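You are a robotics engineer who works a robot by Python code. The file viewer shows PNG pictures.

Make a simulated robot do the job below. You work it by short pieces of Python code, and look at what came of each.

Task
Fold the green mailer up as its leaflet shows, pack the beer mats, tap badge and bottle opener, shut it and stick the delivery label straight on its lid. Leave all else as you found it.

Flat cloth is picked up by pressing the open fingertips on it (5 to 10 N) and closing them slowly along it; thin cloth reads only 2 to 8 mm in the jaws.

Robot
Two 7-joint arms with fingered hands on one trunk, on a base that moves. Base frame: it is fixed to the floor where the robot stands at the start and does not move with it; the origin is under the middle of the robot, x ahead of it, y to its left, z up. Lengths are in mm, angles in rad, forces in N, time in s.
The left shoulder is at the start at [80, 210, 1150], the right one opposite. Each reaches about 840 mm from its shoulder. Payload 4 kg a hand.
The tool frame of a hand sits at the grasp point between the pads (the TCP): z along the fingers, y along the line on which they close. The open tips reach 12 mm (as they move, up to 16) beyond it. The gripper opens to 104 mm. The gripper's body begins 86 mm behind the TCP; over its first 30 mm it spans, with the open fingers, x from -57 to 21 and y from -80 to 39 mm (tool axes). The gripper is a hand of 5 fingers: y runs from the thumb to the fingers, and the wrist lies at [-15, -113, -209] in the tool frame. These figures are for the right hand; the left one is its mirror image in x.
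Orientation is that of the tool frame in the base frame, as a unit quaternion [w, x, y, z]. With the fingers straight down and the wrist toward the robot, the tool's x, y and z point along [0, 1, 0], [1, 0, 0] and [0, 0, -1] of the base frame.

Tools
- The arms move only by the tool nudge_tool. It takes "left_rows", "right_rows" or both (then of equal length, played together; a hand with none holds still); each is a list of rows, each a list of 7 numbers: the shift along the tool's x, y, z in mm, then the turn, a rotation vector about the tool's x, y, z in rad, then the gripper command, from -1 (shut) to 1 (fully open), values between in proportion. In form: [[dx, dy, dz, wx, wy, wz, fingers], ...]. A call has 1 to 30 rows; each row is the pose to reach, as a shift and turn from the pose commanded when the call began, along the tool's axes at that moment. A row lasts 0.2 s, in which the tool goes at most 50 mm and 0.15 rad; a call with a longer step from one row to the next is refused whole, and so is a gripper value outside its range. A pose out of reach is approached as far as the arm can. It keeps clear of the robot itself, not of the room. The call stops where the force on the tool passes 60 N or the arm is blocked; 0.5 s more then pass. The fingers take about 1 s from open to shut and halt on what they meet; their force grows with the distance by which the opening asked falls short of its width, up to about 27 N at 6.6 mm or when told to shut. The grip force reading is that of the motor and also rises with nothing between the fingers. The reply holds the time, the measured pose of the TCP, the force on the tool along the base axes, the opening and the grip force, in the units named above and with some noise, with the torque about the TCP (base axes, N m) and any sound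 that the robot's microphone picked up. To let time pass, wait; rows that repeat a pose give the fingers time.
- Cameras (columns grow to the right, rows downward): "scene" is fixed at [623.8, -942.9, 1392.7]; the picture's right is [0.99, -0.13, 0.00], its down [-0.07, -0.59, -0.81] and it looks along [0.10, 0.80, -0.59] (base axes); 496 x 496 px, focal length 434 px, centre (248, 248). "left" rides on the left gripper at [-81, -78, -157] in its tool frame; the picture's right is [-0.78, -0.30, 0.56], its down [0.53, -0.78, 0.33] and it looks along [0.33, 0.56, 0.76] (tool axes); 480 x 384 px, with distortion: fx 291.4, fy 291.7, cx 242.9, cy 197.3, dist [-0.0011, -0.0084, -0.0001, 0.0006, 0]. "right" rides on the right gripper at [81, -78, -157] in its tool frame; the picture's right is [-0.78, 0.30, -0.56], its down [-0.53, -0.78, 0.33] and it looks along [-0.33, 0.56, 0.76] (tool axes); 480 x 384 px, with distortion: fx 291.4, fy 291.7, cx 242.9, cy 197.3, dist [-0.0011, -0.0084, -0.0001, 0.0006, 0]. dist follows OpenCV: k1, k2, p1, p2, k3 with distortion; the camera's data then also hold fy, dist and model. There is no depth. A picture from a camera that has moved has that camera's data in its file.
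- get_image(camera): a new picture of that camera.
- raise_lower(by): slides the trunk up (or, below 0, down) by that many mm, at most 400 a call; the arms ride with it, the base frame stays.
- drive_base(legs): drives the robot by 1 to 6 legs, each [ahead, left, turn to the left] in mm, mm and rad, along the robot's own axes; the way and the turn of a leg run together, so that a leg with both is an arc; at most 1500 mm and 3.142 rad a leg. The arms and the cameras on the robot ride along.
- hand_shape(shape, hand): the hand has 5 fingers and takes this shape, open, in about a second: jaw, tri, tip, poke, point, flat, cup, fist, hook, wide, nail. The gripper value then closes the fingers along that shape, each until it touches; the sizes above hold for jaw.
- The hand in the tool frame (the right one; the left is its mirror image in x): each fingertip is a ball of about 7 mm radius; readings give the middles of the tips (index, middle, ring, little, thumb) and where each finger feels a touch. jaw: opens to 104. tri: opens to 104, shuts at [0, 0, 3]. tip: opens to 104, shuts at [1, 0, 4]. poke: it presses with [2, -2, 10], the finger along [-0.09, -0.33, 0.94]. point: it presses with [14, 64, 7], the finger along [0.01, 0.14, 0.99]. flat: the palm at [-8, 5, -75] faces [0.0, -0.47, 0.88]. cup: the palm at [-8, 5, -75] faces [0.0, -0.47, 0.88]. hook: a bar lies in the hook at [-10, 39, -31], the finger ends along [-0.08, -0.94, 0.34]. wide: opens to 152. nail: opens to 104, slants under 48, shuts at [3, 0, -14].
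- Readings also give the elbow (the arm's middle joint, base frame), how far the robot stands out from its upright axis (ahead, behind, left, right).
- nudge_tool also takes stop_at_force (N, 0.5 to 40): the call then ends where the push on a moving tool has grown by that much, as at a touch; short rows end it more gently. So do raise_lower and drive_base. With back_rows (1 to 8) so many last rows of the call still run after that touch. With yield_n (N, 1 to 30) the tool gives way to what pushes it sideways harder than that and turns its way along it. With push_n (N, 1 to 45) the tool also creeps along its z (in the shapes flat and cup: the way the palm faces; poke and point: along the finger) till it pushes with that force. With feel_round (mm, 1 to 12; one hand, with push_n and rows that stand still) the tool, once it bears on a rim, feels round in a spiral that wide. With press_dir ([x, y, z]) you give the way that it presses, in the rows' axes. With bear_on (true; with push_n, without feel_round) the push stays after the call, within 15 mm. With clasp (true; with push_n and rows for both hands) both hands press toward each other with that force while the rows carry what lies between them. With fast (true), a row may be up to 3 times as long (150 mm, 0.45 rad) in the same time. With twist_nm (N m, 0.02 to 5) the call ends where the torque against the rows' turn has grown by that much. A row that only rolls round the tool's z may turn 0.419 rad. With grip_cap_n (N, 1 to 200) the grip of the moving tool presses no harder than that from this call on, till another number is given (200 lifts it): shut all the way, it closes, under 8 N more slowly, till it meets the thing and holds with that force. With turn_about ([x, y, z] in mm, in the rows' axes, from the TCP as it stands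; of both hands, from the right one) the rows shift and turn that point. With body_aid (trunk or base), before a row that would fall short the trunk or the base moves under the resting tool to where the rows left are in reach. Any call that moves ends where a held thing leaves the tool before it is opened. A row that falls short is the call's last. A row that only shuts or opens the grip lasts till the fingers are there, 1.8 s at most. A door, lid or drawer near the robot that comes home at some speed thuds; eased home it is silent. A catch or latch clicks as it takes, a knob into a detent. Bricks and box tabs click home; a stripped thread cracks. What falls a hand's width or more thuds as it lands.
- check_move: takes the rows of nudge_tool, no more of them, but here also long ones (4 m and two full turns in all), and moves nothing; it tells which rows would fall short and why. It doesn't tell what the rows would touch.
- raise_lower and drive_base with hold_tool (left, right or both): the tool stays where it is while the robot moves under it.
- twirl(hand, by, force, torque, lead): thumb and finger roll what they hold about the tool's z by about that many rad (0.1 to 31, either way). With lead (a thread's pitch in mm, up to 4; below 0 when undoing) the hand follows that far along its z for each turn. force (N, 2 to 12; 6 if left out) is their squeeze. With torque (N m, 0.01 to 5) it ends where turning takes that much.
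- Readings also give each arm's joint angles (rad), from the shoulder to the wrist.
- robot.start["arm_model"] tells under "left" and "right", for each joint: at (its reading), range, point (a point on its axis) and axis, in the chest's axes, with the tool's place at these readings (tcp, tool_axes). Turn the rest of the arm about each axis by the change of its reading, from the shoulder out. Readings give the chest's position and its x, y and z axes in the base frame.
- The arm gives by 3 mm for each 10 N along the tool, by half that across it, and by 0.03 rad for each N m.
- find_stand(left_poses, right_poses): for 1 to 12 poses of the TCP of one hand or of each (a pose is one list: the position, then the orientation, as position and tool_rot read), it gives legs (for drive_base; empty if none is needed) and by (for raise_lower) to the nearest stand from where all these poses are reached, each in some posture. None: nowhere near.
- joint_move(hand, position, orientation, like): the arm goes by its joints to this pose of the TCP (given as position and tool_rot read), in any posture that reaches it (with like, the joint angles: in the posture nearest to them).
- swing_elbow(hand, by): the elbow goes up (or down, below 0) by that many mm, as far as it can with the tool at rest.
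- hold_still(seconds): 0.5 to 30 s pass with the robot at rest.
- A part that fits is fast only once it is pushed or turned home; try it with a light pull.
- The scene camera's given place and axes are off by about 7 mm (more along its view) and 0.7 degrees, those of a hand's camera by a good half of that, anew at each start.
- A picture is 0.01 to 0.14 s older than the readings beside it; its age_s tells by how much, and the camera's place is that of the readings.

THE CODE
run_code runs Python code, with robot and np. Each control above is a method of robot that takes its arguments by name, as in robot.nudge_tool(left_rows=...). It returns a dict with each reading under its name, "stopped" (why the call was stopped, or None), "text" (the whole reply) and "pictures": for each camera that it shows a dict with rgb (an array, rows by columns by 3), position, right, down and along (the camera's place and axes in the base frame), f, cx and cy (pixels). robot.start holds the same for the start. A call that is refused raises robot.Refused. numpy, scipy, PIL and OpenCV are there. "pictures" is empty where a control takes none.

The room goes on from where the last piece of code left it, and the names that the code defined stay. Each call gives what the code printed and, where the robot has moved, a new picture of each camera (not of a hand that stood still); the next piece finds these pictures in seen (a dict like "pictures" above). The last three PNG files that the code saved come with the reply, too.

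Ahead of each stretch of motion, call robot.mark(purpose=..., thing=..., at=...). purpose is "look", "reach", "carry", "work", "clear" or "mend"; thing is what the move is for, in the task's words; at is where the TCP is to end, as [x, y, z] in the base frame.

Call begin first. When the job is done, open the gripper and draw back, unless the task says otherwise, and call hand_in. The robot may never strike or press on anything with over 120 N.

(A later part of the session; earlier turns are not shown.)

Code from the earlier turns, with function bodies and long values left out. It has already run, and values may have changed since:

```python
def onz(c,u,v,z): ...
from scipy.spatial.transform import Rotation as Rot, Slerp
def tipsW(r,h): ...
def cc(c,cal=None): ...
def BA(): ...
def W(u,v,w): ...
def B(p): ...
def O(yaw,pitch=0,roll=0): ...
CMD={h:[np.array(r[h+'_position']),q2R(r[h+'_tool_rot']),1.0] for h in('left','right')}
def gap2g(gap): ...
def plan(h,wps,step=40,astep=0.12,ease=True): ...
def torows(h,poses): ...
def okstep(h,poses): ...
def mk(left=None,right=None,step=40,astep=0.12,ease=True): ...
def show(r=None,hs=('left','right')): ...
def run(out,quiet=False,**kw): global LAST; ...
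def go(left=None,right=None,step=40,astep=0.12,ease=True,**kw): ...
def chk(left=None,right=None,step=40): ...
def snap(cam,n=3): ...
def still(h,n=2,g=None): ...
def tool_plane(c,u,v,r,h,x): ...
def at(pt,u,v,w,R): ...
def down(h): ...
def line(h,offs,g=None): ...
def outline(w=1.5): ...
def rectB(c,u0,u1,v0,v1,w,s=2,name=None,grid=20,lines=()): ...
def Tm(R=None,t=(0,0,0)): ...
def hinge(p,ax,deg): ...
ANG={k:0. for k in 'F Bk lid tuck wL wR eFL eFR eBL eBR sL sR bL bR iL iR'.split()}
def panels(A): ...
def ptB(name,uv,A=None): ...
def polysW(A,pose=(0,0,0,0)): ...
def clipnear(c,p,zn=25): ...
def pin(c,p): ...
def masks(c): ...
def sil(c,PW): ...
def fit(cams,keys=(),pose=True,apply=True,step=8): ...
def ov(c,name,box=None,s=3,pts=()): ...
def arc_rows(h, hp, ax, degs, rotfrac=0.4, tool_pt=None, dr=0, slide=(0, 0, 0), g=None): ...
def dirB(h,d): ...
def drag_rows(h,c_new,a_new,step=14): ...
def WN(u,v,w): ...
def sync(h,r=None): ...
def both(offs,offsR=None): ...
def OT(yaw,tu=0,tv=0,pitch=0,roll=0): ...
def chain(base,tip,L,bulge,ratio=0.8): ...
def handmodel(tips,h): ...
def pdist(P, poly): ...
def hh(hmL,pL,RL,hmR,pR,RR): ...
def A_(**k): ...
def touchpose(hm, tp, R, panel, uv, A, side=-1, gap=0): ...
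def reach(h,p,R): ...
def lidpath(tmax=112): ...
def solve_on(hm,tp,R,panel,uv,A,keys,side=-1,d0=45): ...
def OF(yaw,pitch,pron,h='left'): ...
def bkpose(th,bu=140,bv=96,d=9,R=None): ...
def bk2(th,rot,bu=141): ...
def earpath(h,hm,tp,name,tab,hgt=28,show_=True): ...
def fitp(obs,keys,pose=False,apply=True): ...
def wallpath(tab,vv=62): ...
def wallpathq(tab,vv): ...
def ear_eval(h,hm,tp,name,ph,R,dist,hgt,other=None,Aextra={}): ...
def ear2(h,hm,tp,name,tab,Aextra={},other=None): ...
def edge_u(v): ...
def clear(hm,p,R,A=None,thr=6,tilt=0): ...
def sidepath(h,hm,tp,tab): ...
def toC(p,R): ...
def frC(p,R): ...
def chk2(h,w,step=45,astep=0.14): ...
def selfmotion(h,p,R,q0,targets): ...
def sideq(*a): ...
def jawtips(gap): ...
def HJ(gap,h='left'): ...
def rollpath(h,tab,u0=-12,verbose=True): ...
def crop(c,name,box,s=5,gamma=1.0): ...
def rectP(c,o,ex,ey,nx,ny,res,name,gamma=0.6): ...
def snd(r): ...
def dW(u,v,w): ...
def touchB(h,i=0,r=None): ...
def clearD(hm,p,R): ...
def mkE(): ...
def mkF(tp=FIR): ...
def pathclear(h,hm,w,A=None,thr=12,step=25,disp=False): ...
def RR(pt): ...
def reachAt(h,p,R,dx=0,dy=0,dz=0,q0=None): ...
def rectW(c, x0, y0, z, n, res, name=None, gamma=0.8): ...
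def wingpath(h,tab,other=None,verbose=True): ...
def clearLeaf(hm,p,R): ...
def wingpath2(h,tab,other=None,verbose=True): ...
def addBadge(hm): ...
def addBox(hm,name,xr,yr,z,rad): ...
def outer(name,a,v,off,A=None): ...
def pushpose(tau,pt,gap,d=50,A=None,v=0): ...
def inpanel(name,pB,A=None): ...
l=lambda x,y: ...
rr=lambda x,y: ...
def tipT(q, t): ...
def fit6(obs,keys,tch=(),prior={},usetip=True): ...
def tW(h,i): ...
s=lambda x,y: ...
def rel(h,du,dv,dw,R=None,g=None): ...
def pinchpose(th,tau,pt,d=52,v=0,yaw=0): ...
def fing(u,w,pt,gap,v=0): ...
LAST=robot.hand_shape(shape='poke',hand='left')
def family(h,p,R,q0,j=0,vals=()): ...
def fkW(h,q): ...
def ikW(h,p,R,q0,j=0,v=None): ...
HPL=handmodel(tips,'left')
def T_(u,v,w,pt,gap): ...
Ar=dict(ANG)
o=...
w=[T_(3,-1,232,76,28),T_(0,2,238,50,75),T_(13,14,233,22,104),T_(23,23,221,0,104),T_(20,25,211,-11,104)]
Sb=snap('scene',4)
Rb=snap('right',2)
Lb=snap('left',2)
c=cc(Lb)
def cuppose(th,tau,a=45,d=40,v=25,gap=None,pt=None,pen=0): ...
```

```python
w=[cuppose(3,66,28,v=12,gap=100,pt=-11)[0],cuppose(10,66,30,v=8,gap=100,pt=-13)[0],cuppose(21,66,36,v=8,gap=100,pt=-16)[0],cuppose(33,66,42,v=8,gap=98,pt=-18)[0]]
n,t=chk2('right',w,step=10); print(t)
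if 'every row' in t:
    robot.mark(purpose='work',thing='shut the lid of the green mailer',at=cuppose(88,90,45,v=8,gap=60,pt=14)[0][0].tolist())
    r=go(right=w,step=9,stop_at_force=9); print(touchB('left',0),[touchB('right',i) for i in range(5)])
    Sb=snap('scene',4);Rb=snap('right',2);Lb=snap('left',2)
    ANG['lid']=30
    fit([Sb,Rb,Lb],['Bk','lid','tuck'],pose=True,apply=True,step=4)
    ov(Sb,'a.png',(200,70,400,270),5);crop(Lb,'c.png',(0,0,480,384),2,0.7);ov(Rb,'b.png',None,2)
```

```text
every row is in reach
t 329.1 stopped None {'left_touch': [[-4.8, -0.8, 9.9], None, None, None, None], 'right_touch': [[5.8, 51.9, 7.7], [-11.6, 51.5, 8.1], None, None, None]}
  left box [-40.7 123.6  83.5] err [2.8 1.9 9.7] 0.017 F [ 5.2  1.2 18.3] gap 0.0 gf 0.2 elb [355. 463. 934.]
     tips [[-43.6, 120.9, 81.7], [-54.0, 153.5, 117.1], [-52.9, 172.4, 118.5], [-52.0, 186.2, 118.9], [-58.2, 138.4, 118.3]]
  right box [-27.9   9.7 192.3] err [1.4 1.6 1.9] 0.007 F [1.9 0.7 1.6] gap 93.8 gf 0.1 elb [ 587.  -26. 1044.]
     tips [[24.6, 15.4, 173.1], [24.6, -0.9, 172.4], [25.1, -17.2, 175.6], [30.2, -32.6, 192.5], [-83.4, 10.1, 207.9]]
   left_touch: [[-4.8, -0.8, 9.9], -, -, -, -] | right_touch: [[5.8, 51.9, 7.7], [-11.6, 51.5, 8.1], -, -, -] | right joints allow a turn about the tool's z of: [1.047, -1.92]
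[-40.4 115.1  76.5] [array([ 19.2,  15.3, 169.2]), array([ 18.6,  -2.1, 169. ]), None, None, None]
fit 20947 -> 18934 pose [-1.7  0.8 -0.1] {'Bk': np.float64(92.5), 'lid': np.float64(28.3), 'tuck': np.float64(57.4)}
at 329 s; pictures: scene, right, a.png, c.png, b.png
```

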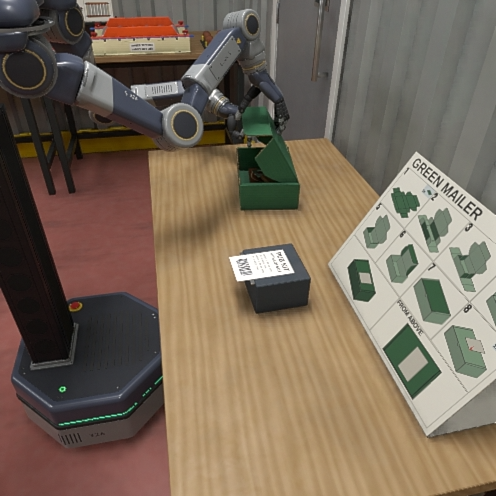

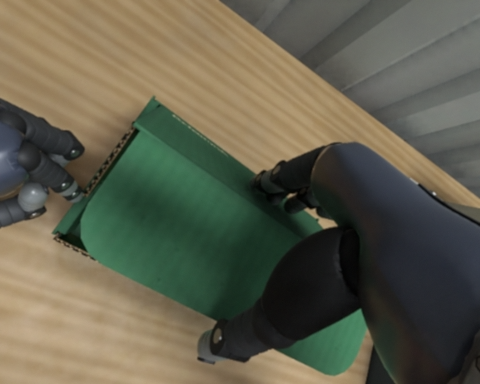

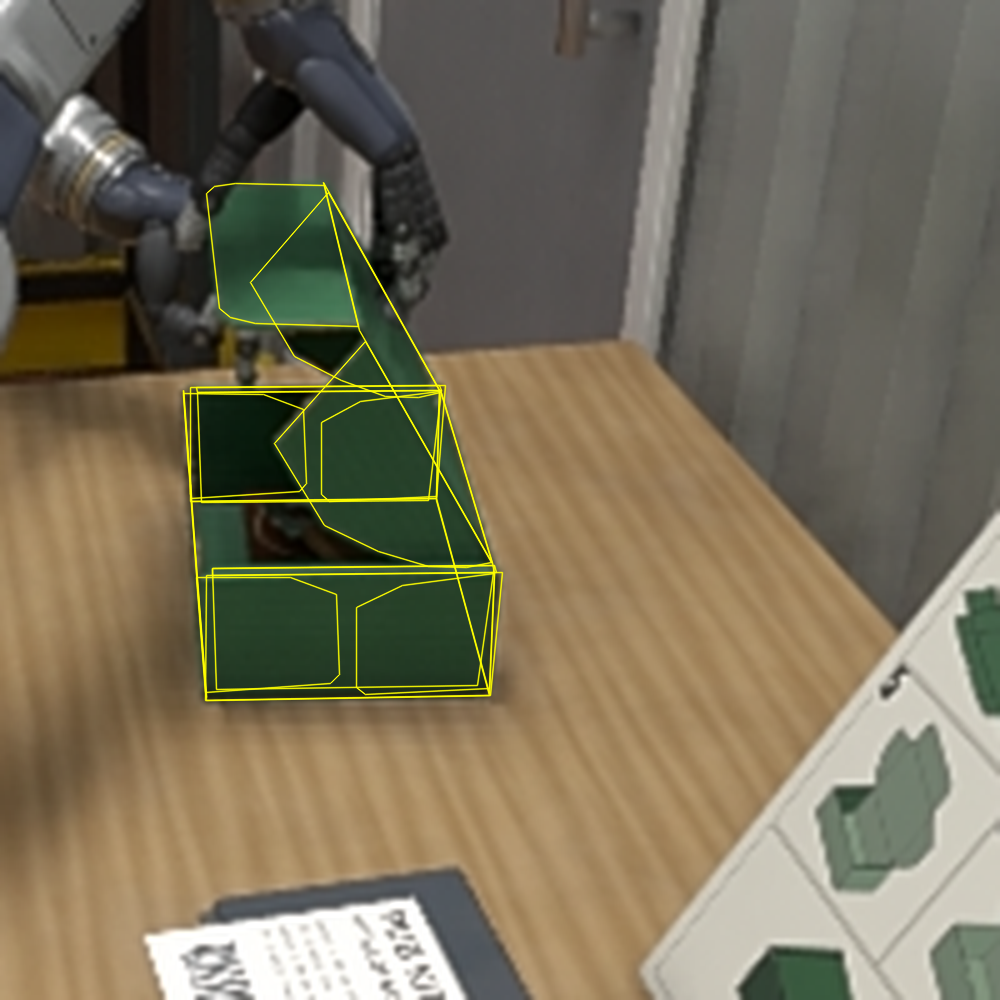

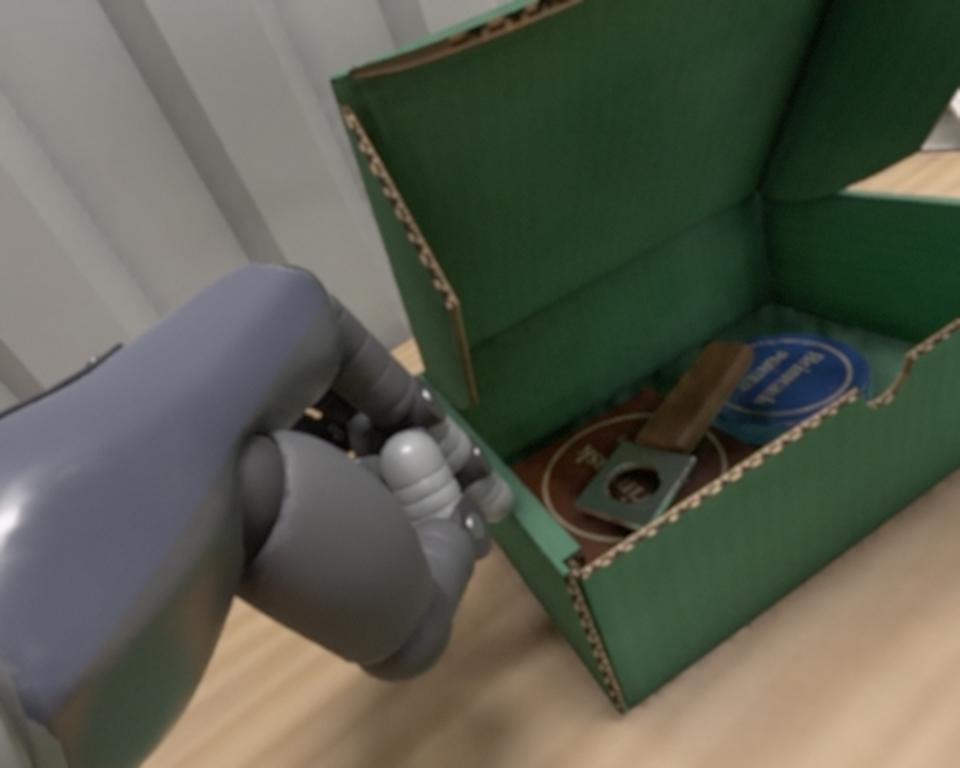

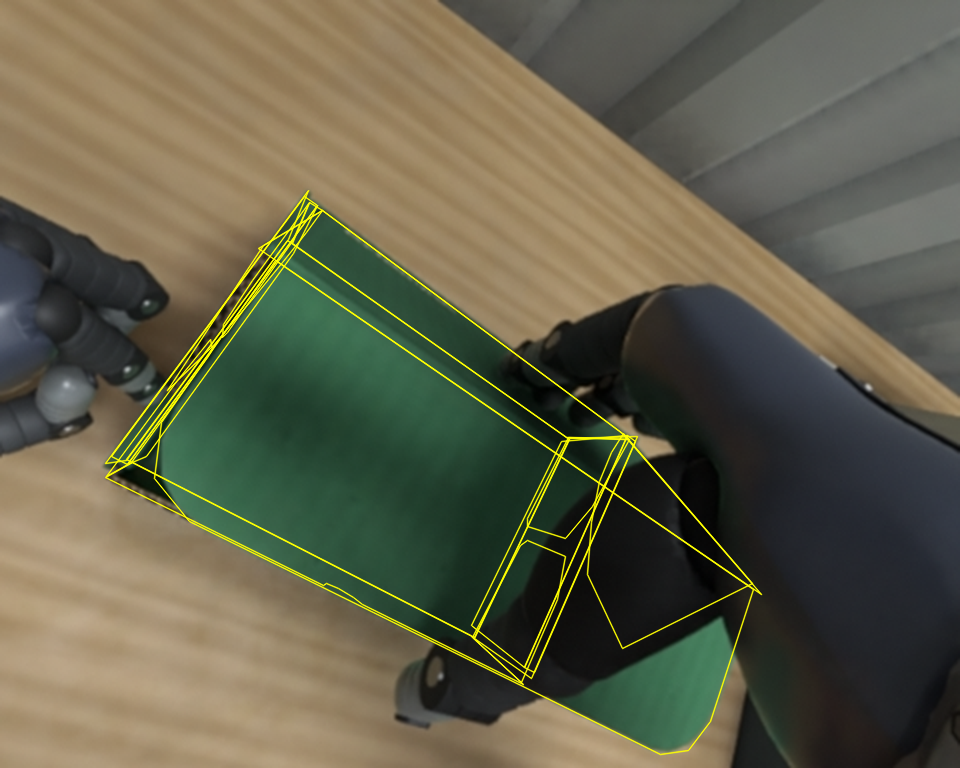

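```python
S=[(39,57,43,98,-23),(44,56,45,None,None),(49,76,45,None,None),(53,90,45,None,None),(57,101,45,None,None)]
w=[]
for th,tau,a,gap,pt in S:
    P,A,g,p=cuppose(th,tau,a,v=8,gap=gap,pt=pt); w.append(P); print(th,tau,np.round(B(P[0])),round(g),round(p),reachAt('right',*P[:2])[:2],clear(HJ(g,'right'),*P[:2],A,thr=10),hh(HPL,*CMD['left'][:2],HJ(g,'right'),*P[:2]),np.round(ptB('tuck',(369,0),A)))
n,t=chk2('right',w,step=8,astep=0.09); print(n,t)
if 'every row' in t:
    r=go(right=w,step=8,astep=0.09); print(touchB('left',0),[touchB('right',i) for i in range(5)])
    Sb=snap('scene',4);Rb=snap('right',2);Lb=snap('left',2)
    ANG['lid']=55;ANG['tuck']=95;ANG['Bk']=90
    fit([Sb,Rb,Lb],['Bk','lid','tuck'],pose=False,apply=True,step=4)
    ov(Sb,'a.png',(200,70,400,270),5);ov(Lb,'c.png',None,2);ov(Rb,'b.png',None,2)
    print(np.round(ptB('tuck',(369,0))),np.round(ptB('F',(-152,50))))
```

```text
39 57 [-37.   8. 188.] 98 -23 (0, 0.24) {'lid': ('middle', -1.5, '-')} ('indexP', 'index', 109) [-87.   0. 184.]
44 56 [-31.   8. 173.] 68 -20 (0, 0.25) {'lid': ('middle', -1.5, '-'), 'tuck': ('thumb', -0.0, '-')} ('indexP', 'index', 104) [-97.   0. 171.]
49 76 [-38.   8. 157.] 63 -5 (0, 0.29) {'lid': ('middle', -1.5, '-'), 'tuck': ('thumb', -0.1, '-')} ('indexP', 'index', 101) [-94.   0. 134.]
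53 90 [-41.   8. 145.] 57 5 (0, 0.37) {'lid': ('middle', -1.5, '-'), 'tuck': ('thumb', -0.2, '-')} ('cam', 'cam', 76) [-86.   0. 111.]
57 101 [-43.   8. 134.] 53 14 (0, 0.48) {'lid': ('middle', -1.5, '-'), 'tuck': ('thumb', -0.2, '-')} ('cam', 'cam', 46) [-77.   0.  94.]
11 every row is in reach
t 331.8 stopped None {'left_touch': [[-5.3, -0.1, 9.9], None, None, None, None], 'right_touch': [None, None, None, None, [0.1, -36.2, 7.5]]}
  left box [-41.  121.9  83.3] err [0.9 1.2 9.5] 0.017 F [ 2.6  1.1 17.1] gap 0.0 gf 0.1 elb [357. 468. 932.]
     tips [[-43.2, 118.3, 81.5], [-54.2, 151.8, 116.9], [-53.1, 170.7, 118.4], [-52.2, 184.5, 118.7], [-58.5, 136.7, 118.1]]
  right box [-44.1   8.6 135.6] err [-1.3  0.7  1.6] 0.004 F [-2.5 -0.4  2.5] gap 74.8 gf 5.0 elb [518. -72. 959.]
     tips [[-0.1, 14.8, 141.0], [2.1, -2.0, 143.8], [3.8, -18.9, 147.4], [-4.8, -33.6, 159.2], [-81.8, 8.7, 122.5]]
   left_touch: [[-5.3, -0.1, 9.9], -, -, -, -] | right_touch: [-, -, -, -, [0.1, -36.2, 7.5]] | right joints allow a turn about the tool's z of: [2.269, -3.84]
[-40.2 112.8  76.8] [None, None, None, None, array([-77.4,   8.7, 119.6])]
fit 20036 -> 19267 pose [0 0 0] {'Bk': np.float64(92.1), 'lid': np.float64(52.5), 'tuck': np.float64(90.8)}
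[-86.   0. 106.] [-82.  50.  75.]
at 332 s; pictures: scene, right, a.png, c.png, b.png
```

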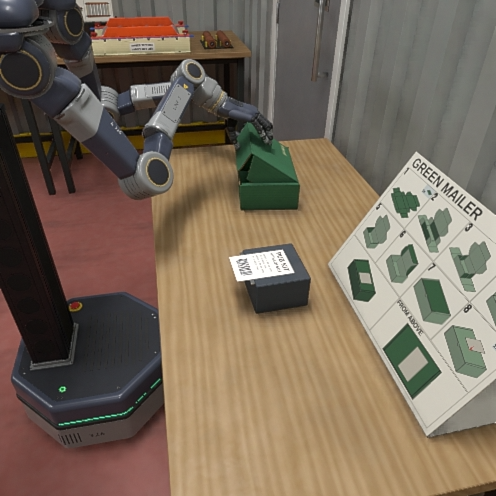

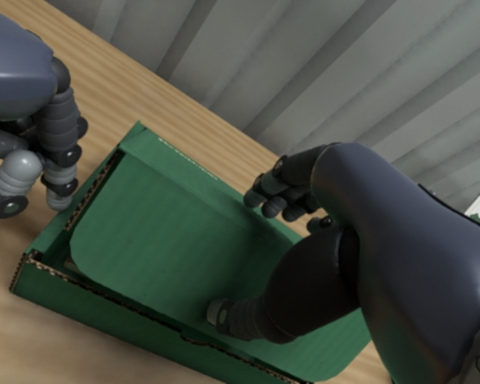

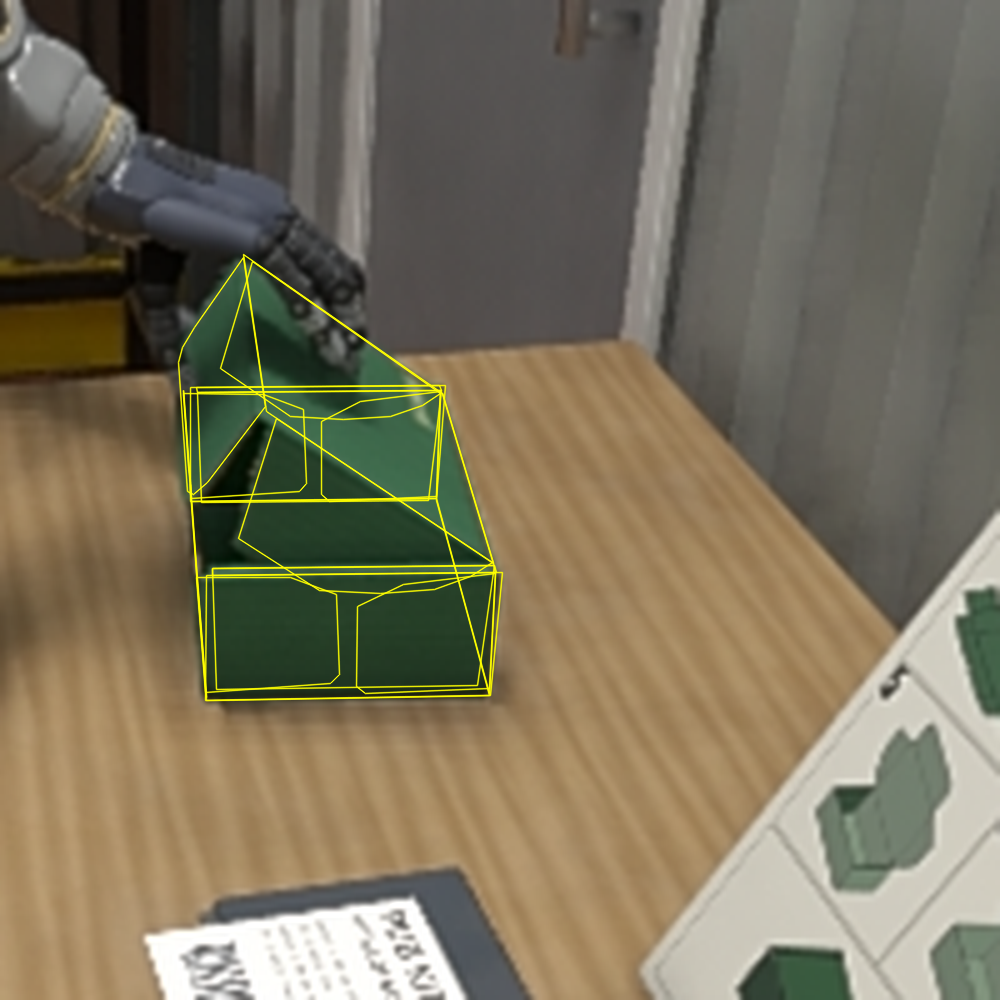

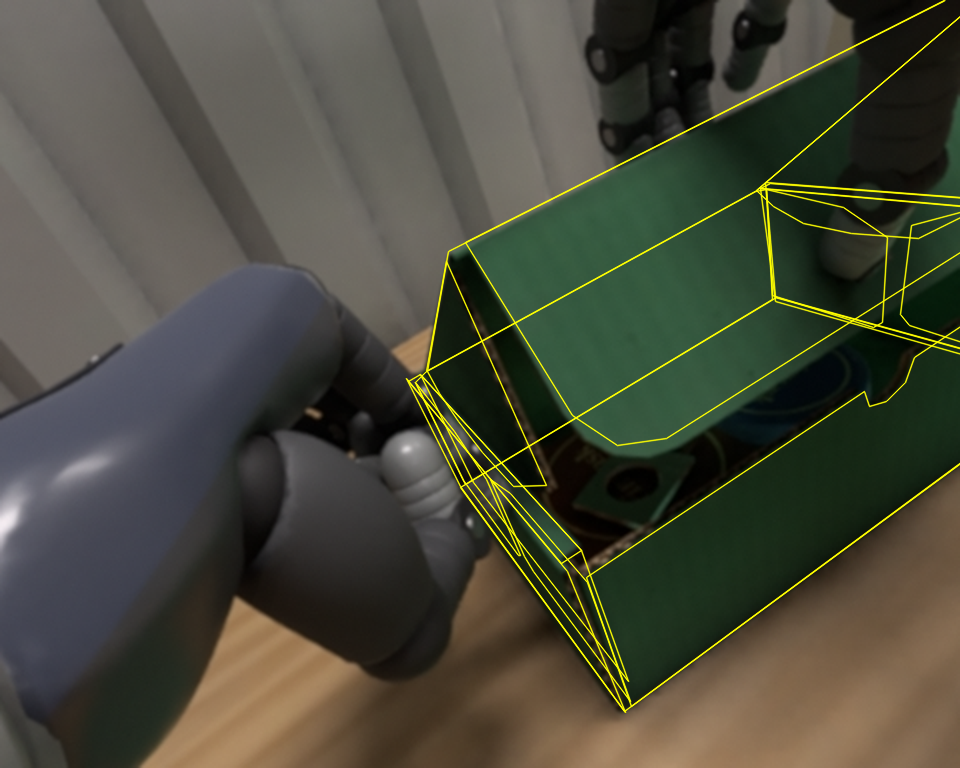

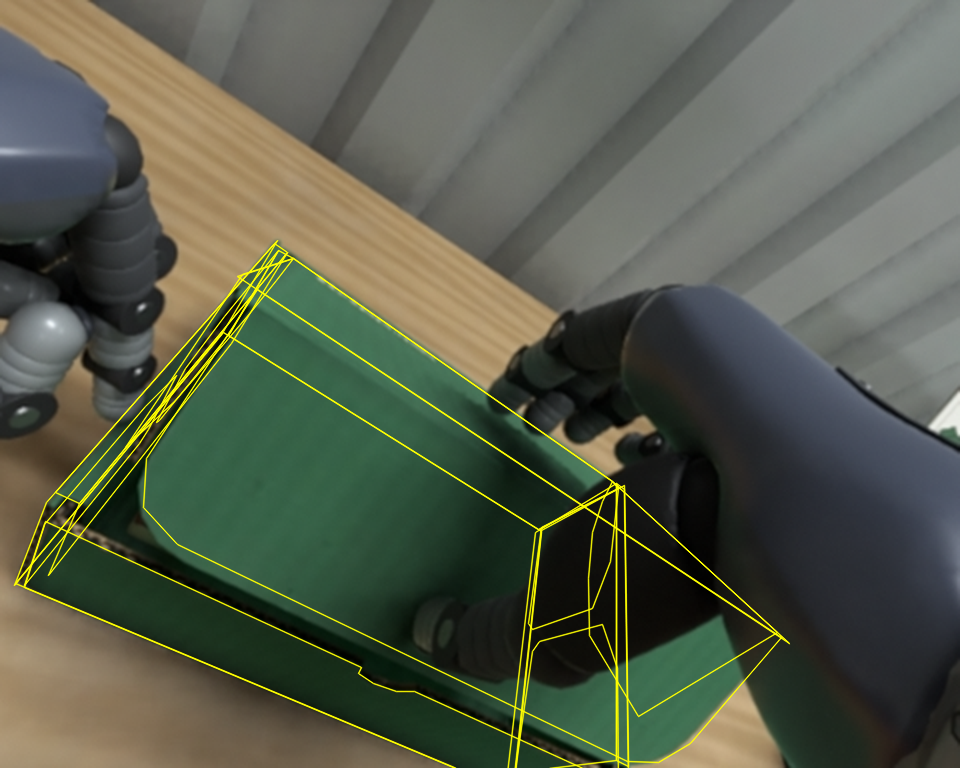

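```python
r=go(right=[rel('right',9,0,-13)],step=4); print(touchB('left',0),[touchB('right',i) for i in range(5)])
Sb=snap('scene',4);Rb=snap('right',2);Lb=snap('left',2)
ANG['lid']=57;ANG['tuck']=99
fit([Sb,Rb,Lb],['Bk','lid','tuck'],pose=False,apply=True,step=4)
ov(Sb,'a.png',(210,90,330,210),8);crop(Lb,'c.png',(160,80,480,384),3,0.7);ov(Rb,'b.png',None,2)
print(np.round(ptB('tuck',(369,0))),np.round(ptB('F',(-152,50))),inpanel('tuck',touchB('right',4)))
```

```text
t 334.6 stopped None {'left_touch': [[-5.9, -2.2, 8.5], None, None, None, None], 'right_touch': [[7.1, 34.1, 7.8], [-12.4, 35.1, 9.0], None, None, [-1.0, -29.6, 6.1]]}
  left box [-39.2 123.7  83. ] err [2.8 2.8 9.2] 0.018 F [ 5.2  1.3 16.6] gap 0.0 gf 0.0 elb [357. 468. 932.]
     tips [[-43.8, 121.4, 81.0], [-52.6, 153.4, 116.6], [-51.5, 172.4, 118.1], [-50.7, 186.2, 118.4], [-56.8, 138.3, 117.8]]
  right box [-34.8   9.9 123.6] err [-1.   2.   2.6] 0.003 F [-4.1 -0.7  5. ] gap 59.7 gf 5.2 elb [516. -73. 959.]
     tips [[3.6, 15.9, 129.2], [2.7, -1.0, 128.6], [13.1, -17.5, 135.7], [-1.9, -32.9, 144.5], [-67.5, 9.3, 112.1]]
   left_touch: [[-5.9, -2.2, 8.5], -, -, -, -] | right_touch: [[7.1, 34.1, 7.8], [-12.4, 35.1, 9.0], -, -, [-1.0, -29.6, 6.1]] | right joints allow a turn about the tool's z of: [2.269, -3.491]
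[-40.9 115.2  76.9] [array([1.000e-01, 1.710e+01, 1.244e+02]), array([  1.4,  -2.4, 123.5]), None, None, array([-62. ,   8.8, 110.4])]
fit 22858 -> 20548 pose [0 0 0] {'Bk': np.float64(91.8), 'lid': np.float64(54.6), 'tuck': np.float64(107.8)}
[-68.   0.  93.] [-82.  50.  75.] [350.1   8.8   1.3]
at 335 s; pictures: scene, right, a.png, c.png, b.png
```

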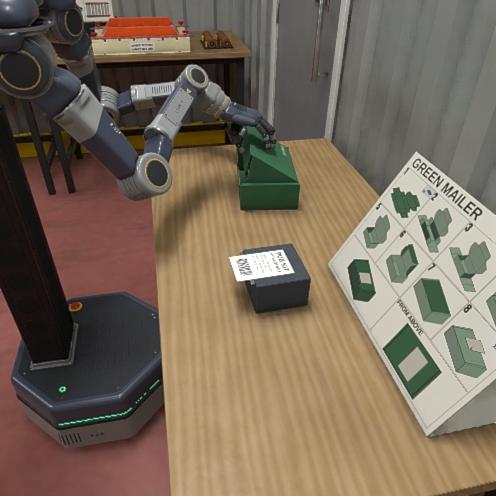

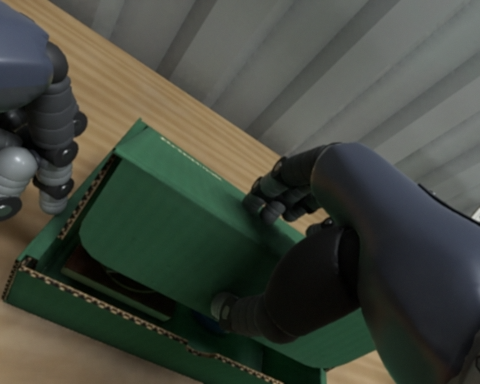

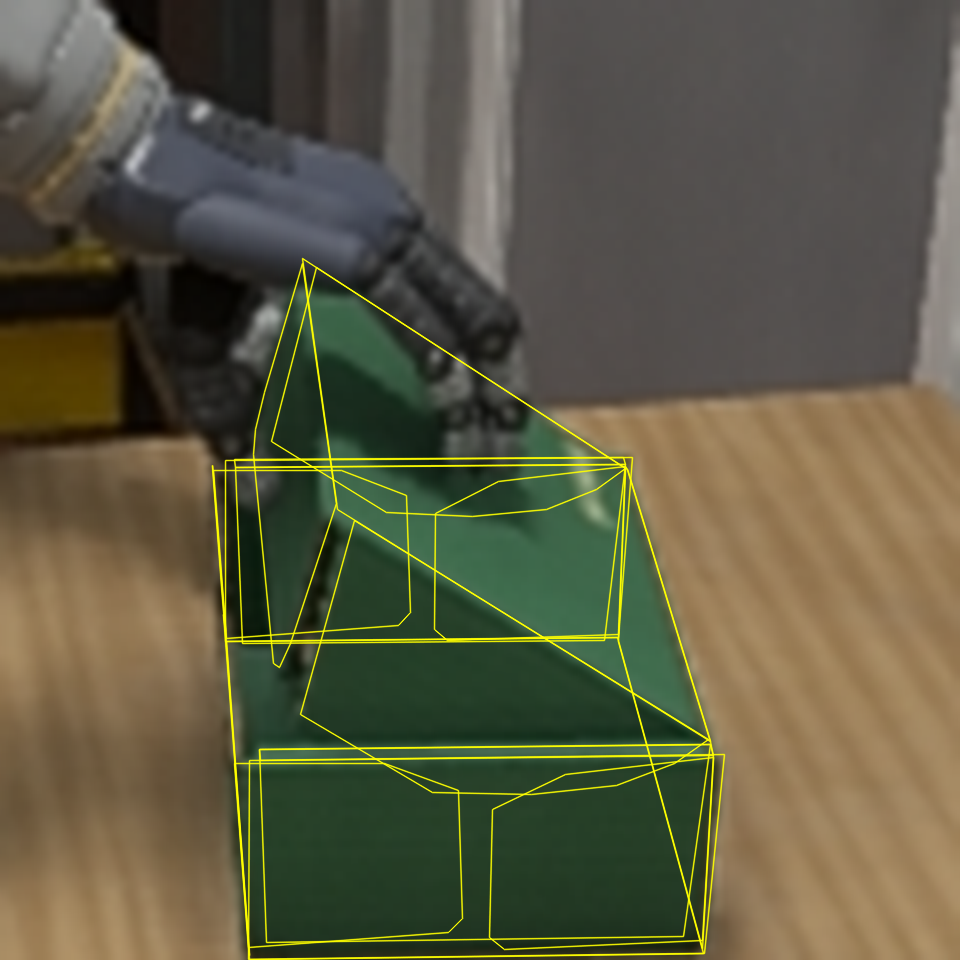

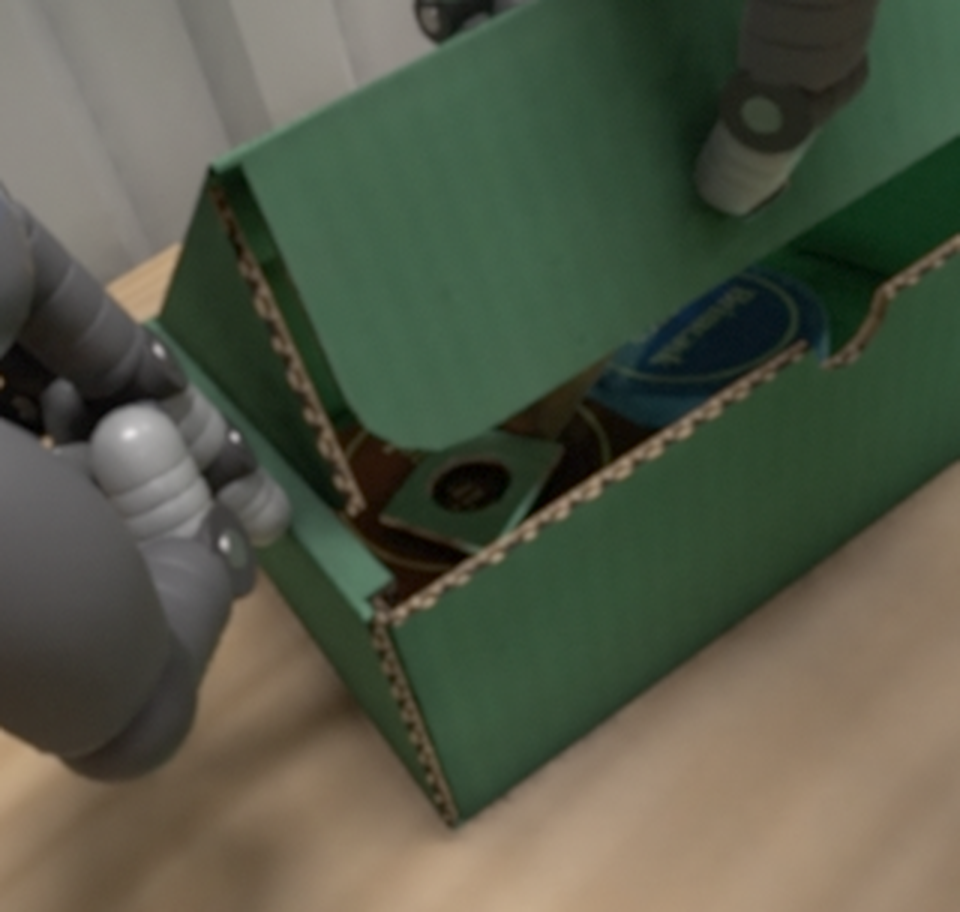

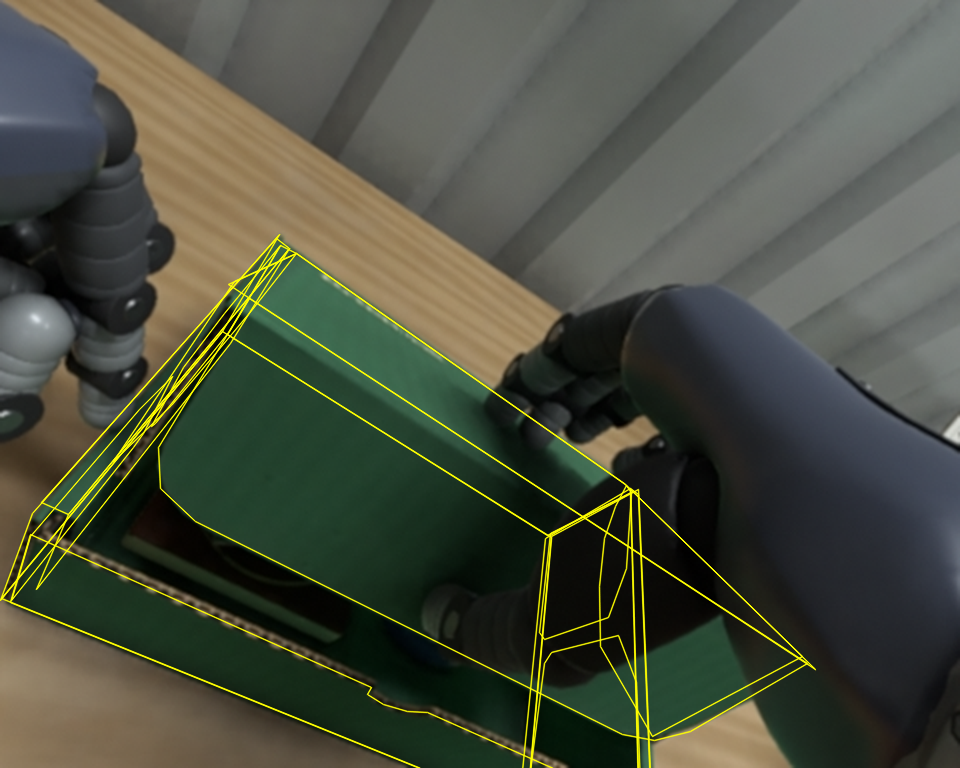

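```python
print([inpanel('lid',x) for x in B(tipsW(LAST,'right'))[:2]],inpanel('tuck',B(tipsW(LAST,'right'))[4]))
w=[]
for th,tau,a,d in[(64,106,56,45),(72,102,55,34)]:
    P,A,g,p=cuppose(th,tau,a,d,v=8,pen=1.5); w.append(P); print(th,tau,np.round(B(P[0])),round(g),round(p),clear(HJ(g,'right'),*P[:2],A,thr=10),hh(HPL,*CMD['left'][:2],HJ(g,'right'),*P[:2]),np.round(ptB('tuck',(369,0),A)))
print(chk2('right',w,step=6))
```

```text
[array([241.1,  15.9,  -6.1]), array([241.5,  -1. ,  -5. ])] [349.9   9.3  -4.5]
64 106 [-42.   8. 113.] 59 19 {'lid': ('middle', -3.0, '-'), 'tuck': ('thumb', -0.3, '-')} ('cam', 'cam', 22) [-72.   0.  74.]
72 102 [-47.   8. 103.] 55 19 {'F': ('thumb', 5.5, '+'), 'lid': ('middle', -3.0, '-'), 'tuck': ('thumb', -0.3, '-')} ('cam', 'cam', 17) [-75.   0.  54.]
(5, 'every row is in reach')
at 335 s; pictures: scene
```

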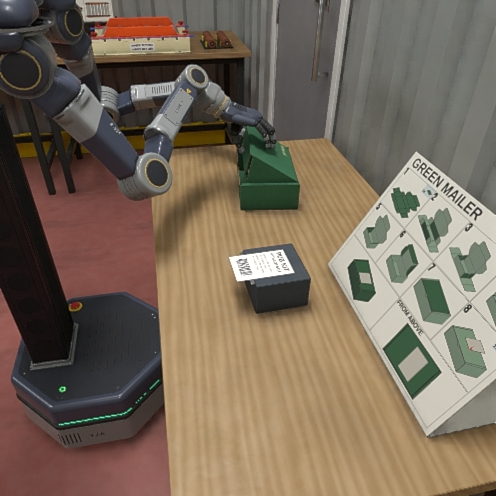

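```python
tp=B(tipsW(LAST,'right')); F0=(tp[0]+tp[1])/2; T0=tp[4]; Hn=ptB('lid',(152,0)); th0=ANG['lid']+ANG['Bk']-90
def rotH(p,a): 
    q=Hn+Rot.from_rotvec([0,-np.radians(a),0]).as_matrix()@(np.array(p)-Hn); return q
w=[]
for a,up,out in[(7.5,6,2),(15.5,14,2.5)]:
    tw=np.radians(th0+a+105); t=np.array([-np.sin(tw),0,np.cos(tw)]); m=np.array([np.cos(tw),0,np.sin(tw)])
    F=rotH(F0,a);T=rotH(T0,a)-up*t+out*m; y=F-T; pt=np.degrees(np.arctan2(y[2],y[0])); R=O(0,pt)
    c=T+y/np.hypot(y[0],y[2])*(53/2+7.3); c=0.5*(c+(F+T)/2)+[1,0,-2.6]
    w.append((at([0,0,3.3],c[0],6,c[2],R),R,CMD['right'][2])); print(np.round(F),np.round(T),round(pt),round(np.hypot(y[0],y[2])-13),np.round(B(w[-1][0])),hh(HPL,*CMD['left'][:2],HJ(55,'right'),*w[-1][:2]))
r=go(right=w,step=5,stop_at_force=10); print(touchB('left',0),[touchB('right',i) for i in range(5)])
Sb=snap('scene',4);Rb=snap('right',2);Lb=snap('left',2)
ANG['lid']=70;ANG['tuck']=103
fit([Sb,Rb,Lb],['lid'],pose=False,apply=True,step=3)
ov(Sb,'a.png',(210,110,330,230),8);crop(Lb,'c.png',(160,80,480,384),3,0.7);ov(Rb,'b.png',None,2)
```

```text
[ -3.   7. 119.] [-72.   9. 100.] 16 58 [-38.   6. 110.] ('cam', 'cam', 29)
[ -9.   7. 108.] [-74.   9.  87.] 18 56 [-42.   6.  98.] ('cam', 'cam', 20)
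t 336.2 stopped None {'left_touch': [[-6.3, -2.3, 8.7], None, None, None, None], 'right_touch': [[6.4, 34.8, 8.3], [-11.5, 38.9, 11.4], None, None, [0.9, -28.9, 4.6]]}
  left box [-39.2 123.8  83. ] err [2.8 2.9 9.2] 0.018 F [ 4.8  0.3 16.8] gap 0.0 gf 0.0 elb [357. 468. 932.]
     tips [[-43.9, 121.5, 81.0], [-52.6, 153.5, 116.6], [-51.5, 172.5, 118.1], [-50.7, 186.3, 118.4], [-56.8, 138.4, 117.8]]
  right box [-42.4   8.6 101.9] err [-0.6  2.7  4.1] 0.015 F [-4.1  1.6  6. ] gap 60.2 gf 5.1 elb [496. -81. 942.]
     tips [[-4.4, 14.8, 110.4], [-4.6, -2.1, 110.8], [4.6, -18.5, 117.3], [-10.9, -34.1, 124.9], [-74.5, 9.1, 87.6]]
   left_touch: [[-6.3, -2.3, 8.7], -, -, -, -] | right_touch: [[6.4, 34.8, 8.3], [-11.5, 38.9, 11.4], -, -, [0.9, -28.9, 4.6]] | right joints allow a turn about the tool's z of: [2.269, -4.014]
[-41.1 114.9  76.9] [array([ -6.8,  15.3, 105.1]), array([ -1.8,  -2.5, 103.4]), None, None, array([-68.3,   9.4,  88.4])]
fit 21229 -> 21115 pose [0 0 0] {'lid': np.float64(66.7)}
at 336 s; pictures: scene, right, a.png, c.png, b.png
```

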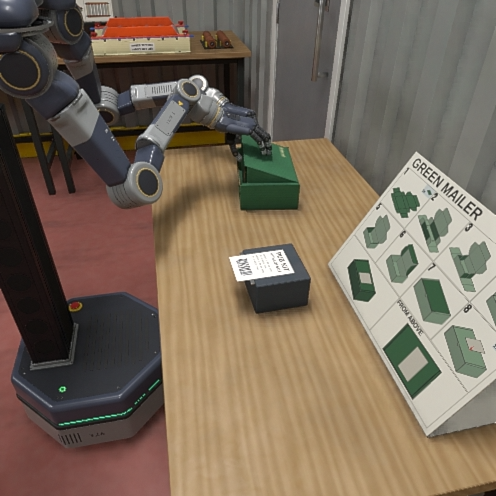

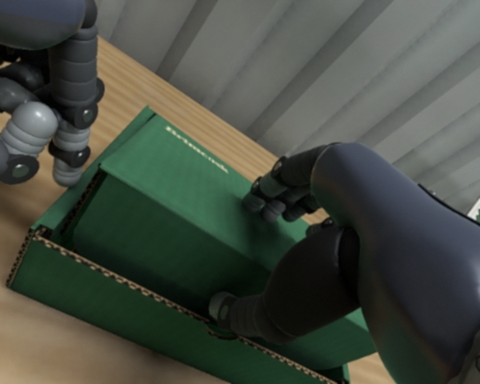

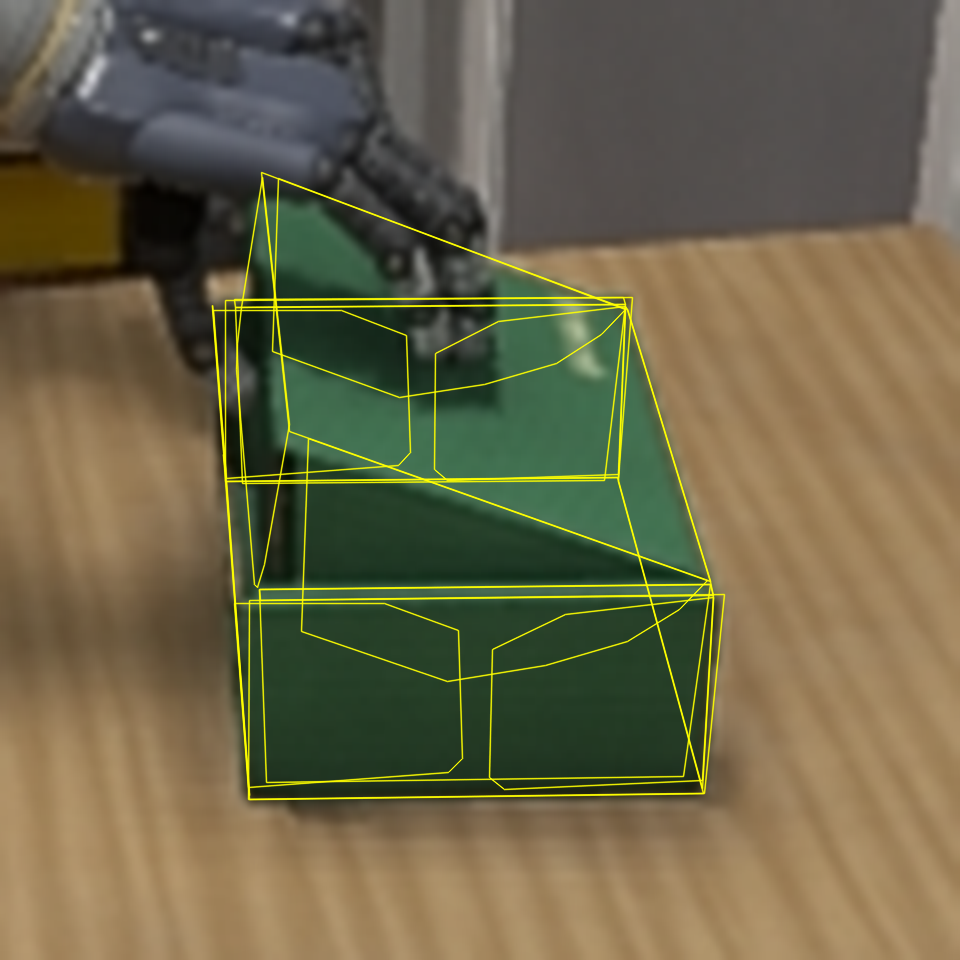

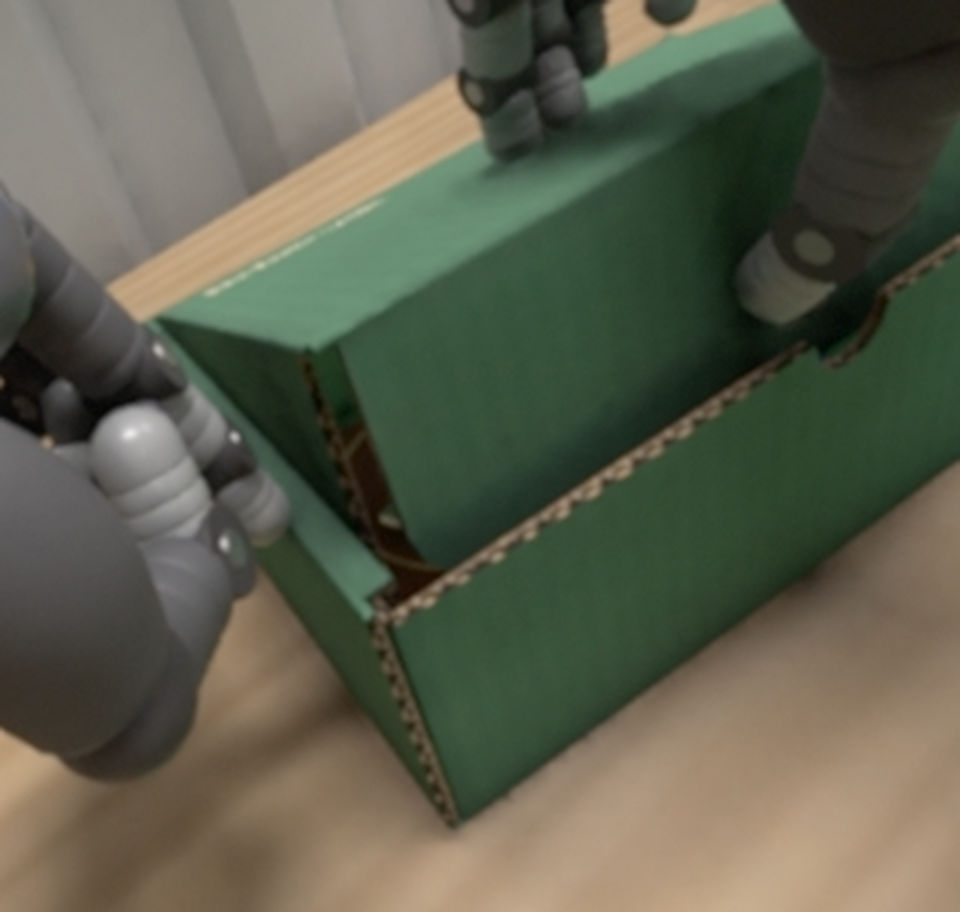

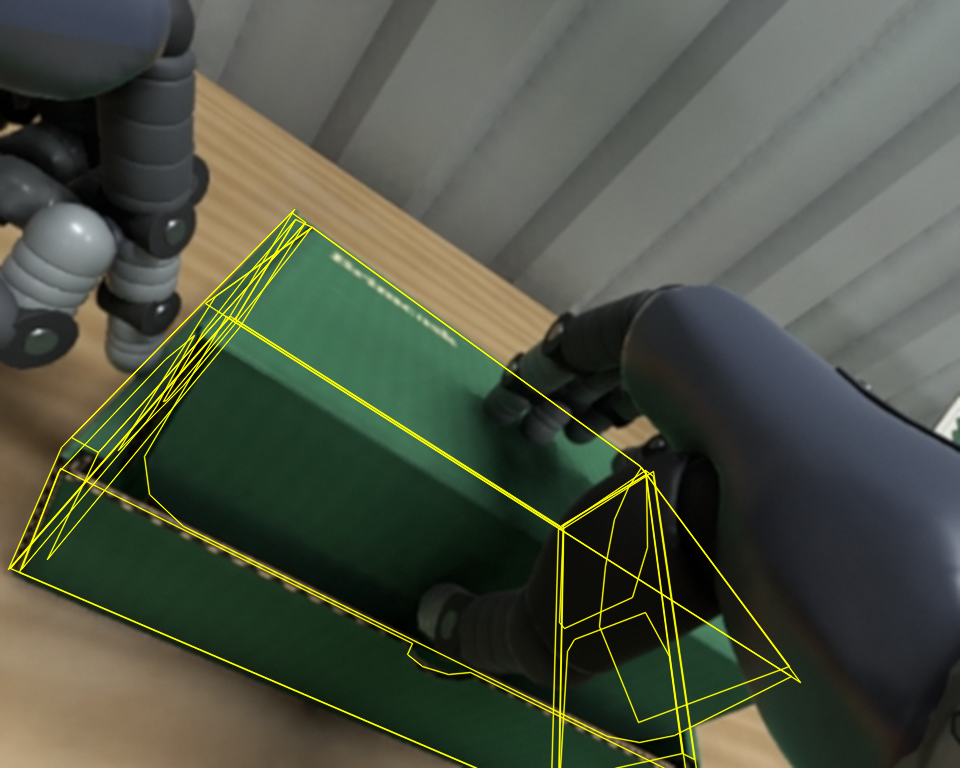

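```python
w=[fing(-7,103,4,72,v=6),fing(-22,93,-5,64,v=6),fing(-40,81,-8,56,v=6)]
n,t=chk2('right',w,step=6); print(t)
if 'every row' in t:
    r=go(right=w,step=6,astep=0.08); print(touchB('left',0),[touchB('right',i) for i in range(5)])
    Sb=snap('scene',4);Rb=snap('right',2);Lb=snap('left',2)
    ANG['lid']=88;ANG['tuck']=88
    ov(Sb,'a.png',(210,110,330,230),8);crop(Lb,'c.png',(160,80,480,384),3,0.7);crop(Rb,'b.png',(0,0,480,384),2,0.7)
```

```text
every row is in reach
t 338.4 stopped None {'left_touch': [[-5.2, -4.7, 7.4], None, None, None, None], 'right_touch': [[9.6, 33.7, 11.8], None, None, None, None]}
  left box [-41.  123.   81.9] err [0.9 2.3 8.1] 0.012 F [-1.1  2.  14.8] gap 0.0 gf 0.1 elb [354. 466. 936.]
     tips [[-48.3, 120.9, 80.8], [-54.2, 152.8, 115.6], [-53.0, 171.7, 117.1], [-52.1, 185.5, 117.5], [-58.5, 137.7, 116.8]]
  right box [-74.6   7.6  90.1] err [-0.   1.6  0.5] 0.005 F [-1.4 -0.9  1.8] gap 49.7 gf 0.1 elb [529. -61. 962.]
     tips [[-43.3, 14.1, 82.1], [-41.2, -3.7, 81.5], [-39.4, -19.3, 83.6], [-36.2, -35.2, 96.9], [-106.1, 7.0, 91.5]]
   left_touch: [[-5.2, -4.7, 7.4], -, -, -, -] | right_touch: [[9.6, 33.7, 11.8], -, -, -, -] | right joints allow a turn about the tool's z of: [0.873, -2.618]
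[-45.  116.2  75.4] [array([-42.8,  17.4,  73.8]), None, None, None, None]
at 338 s; pictures: scene, right, a.png, c.png, b.png
```

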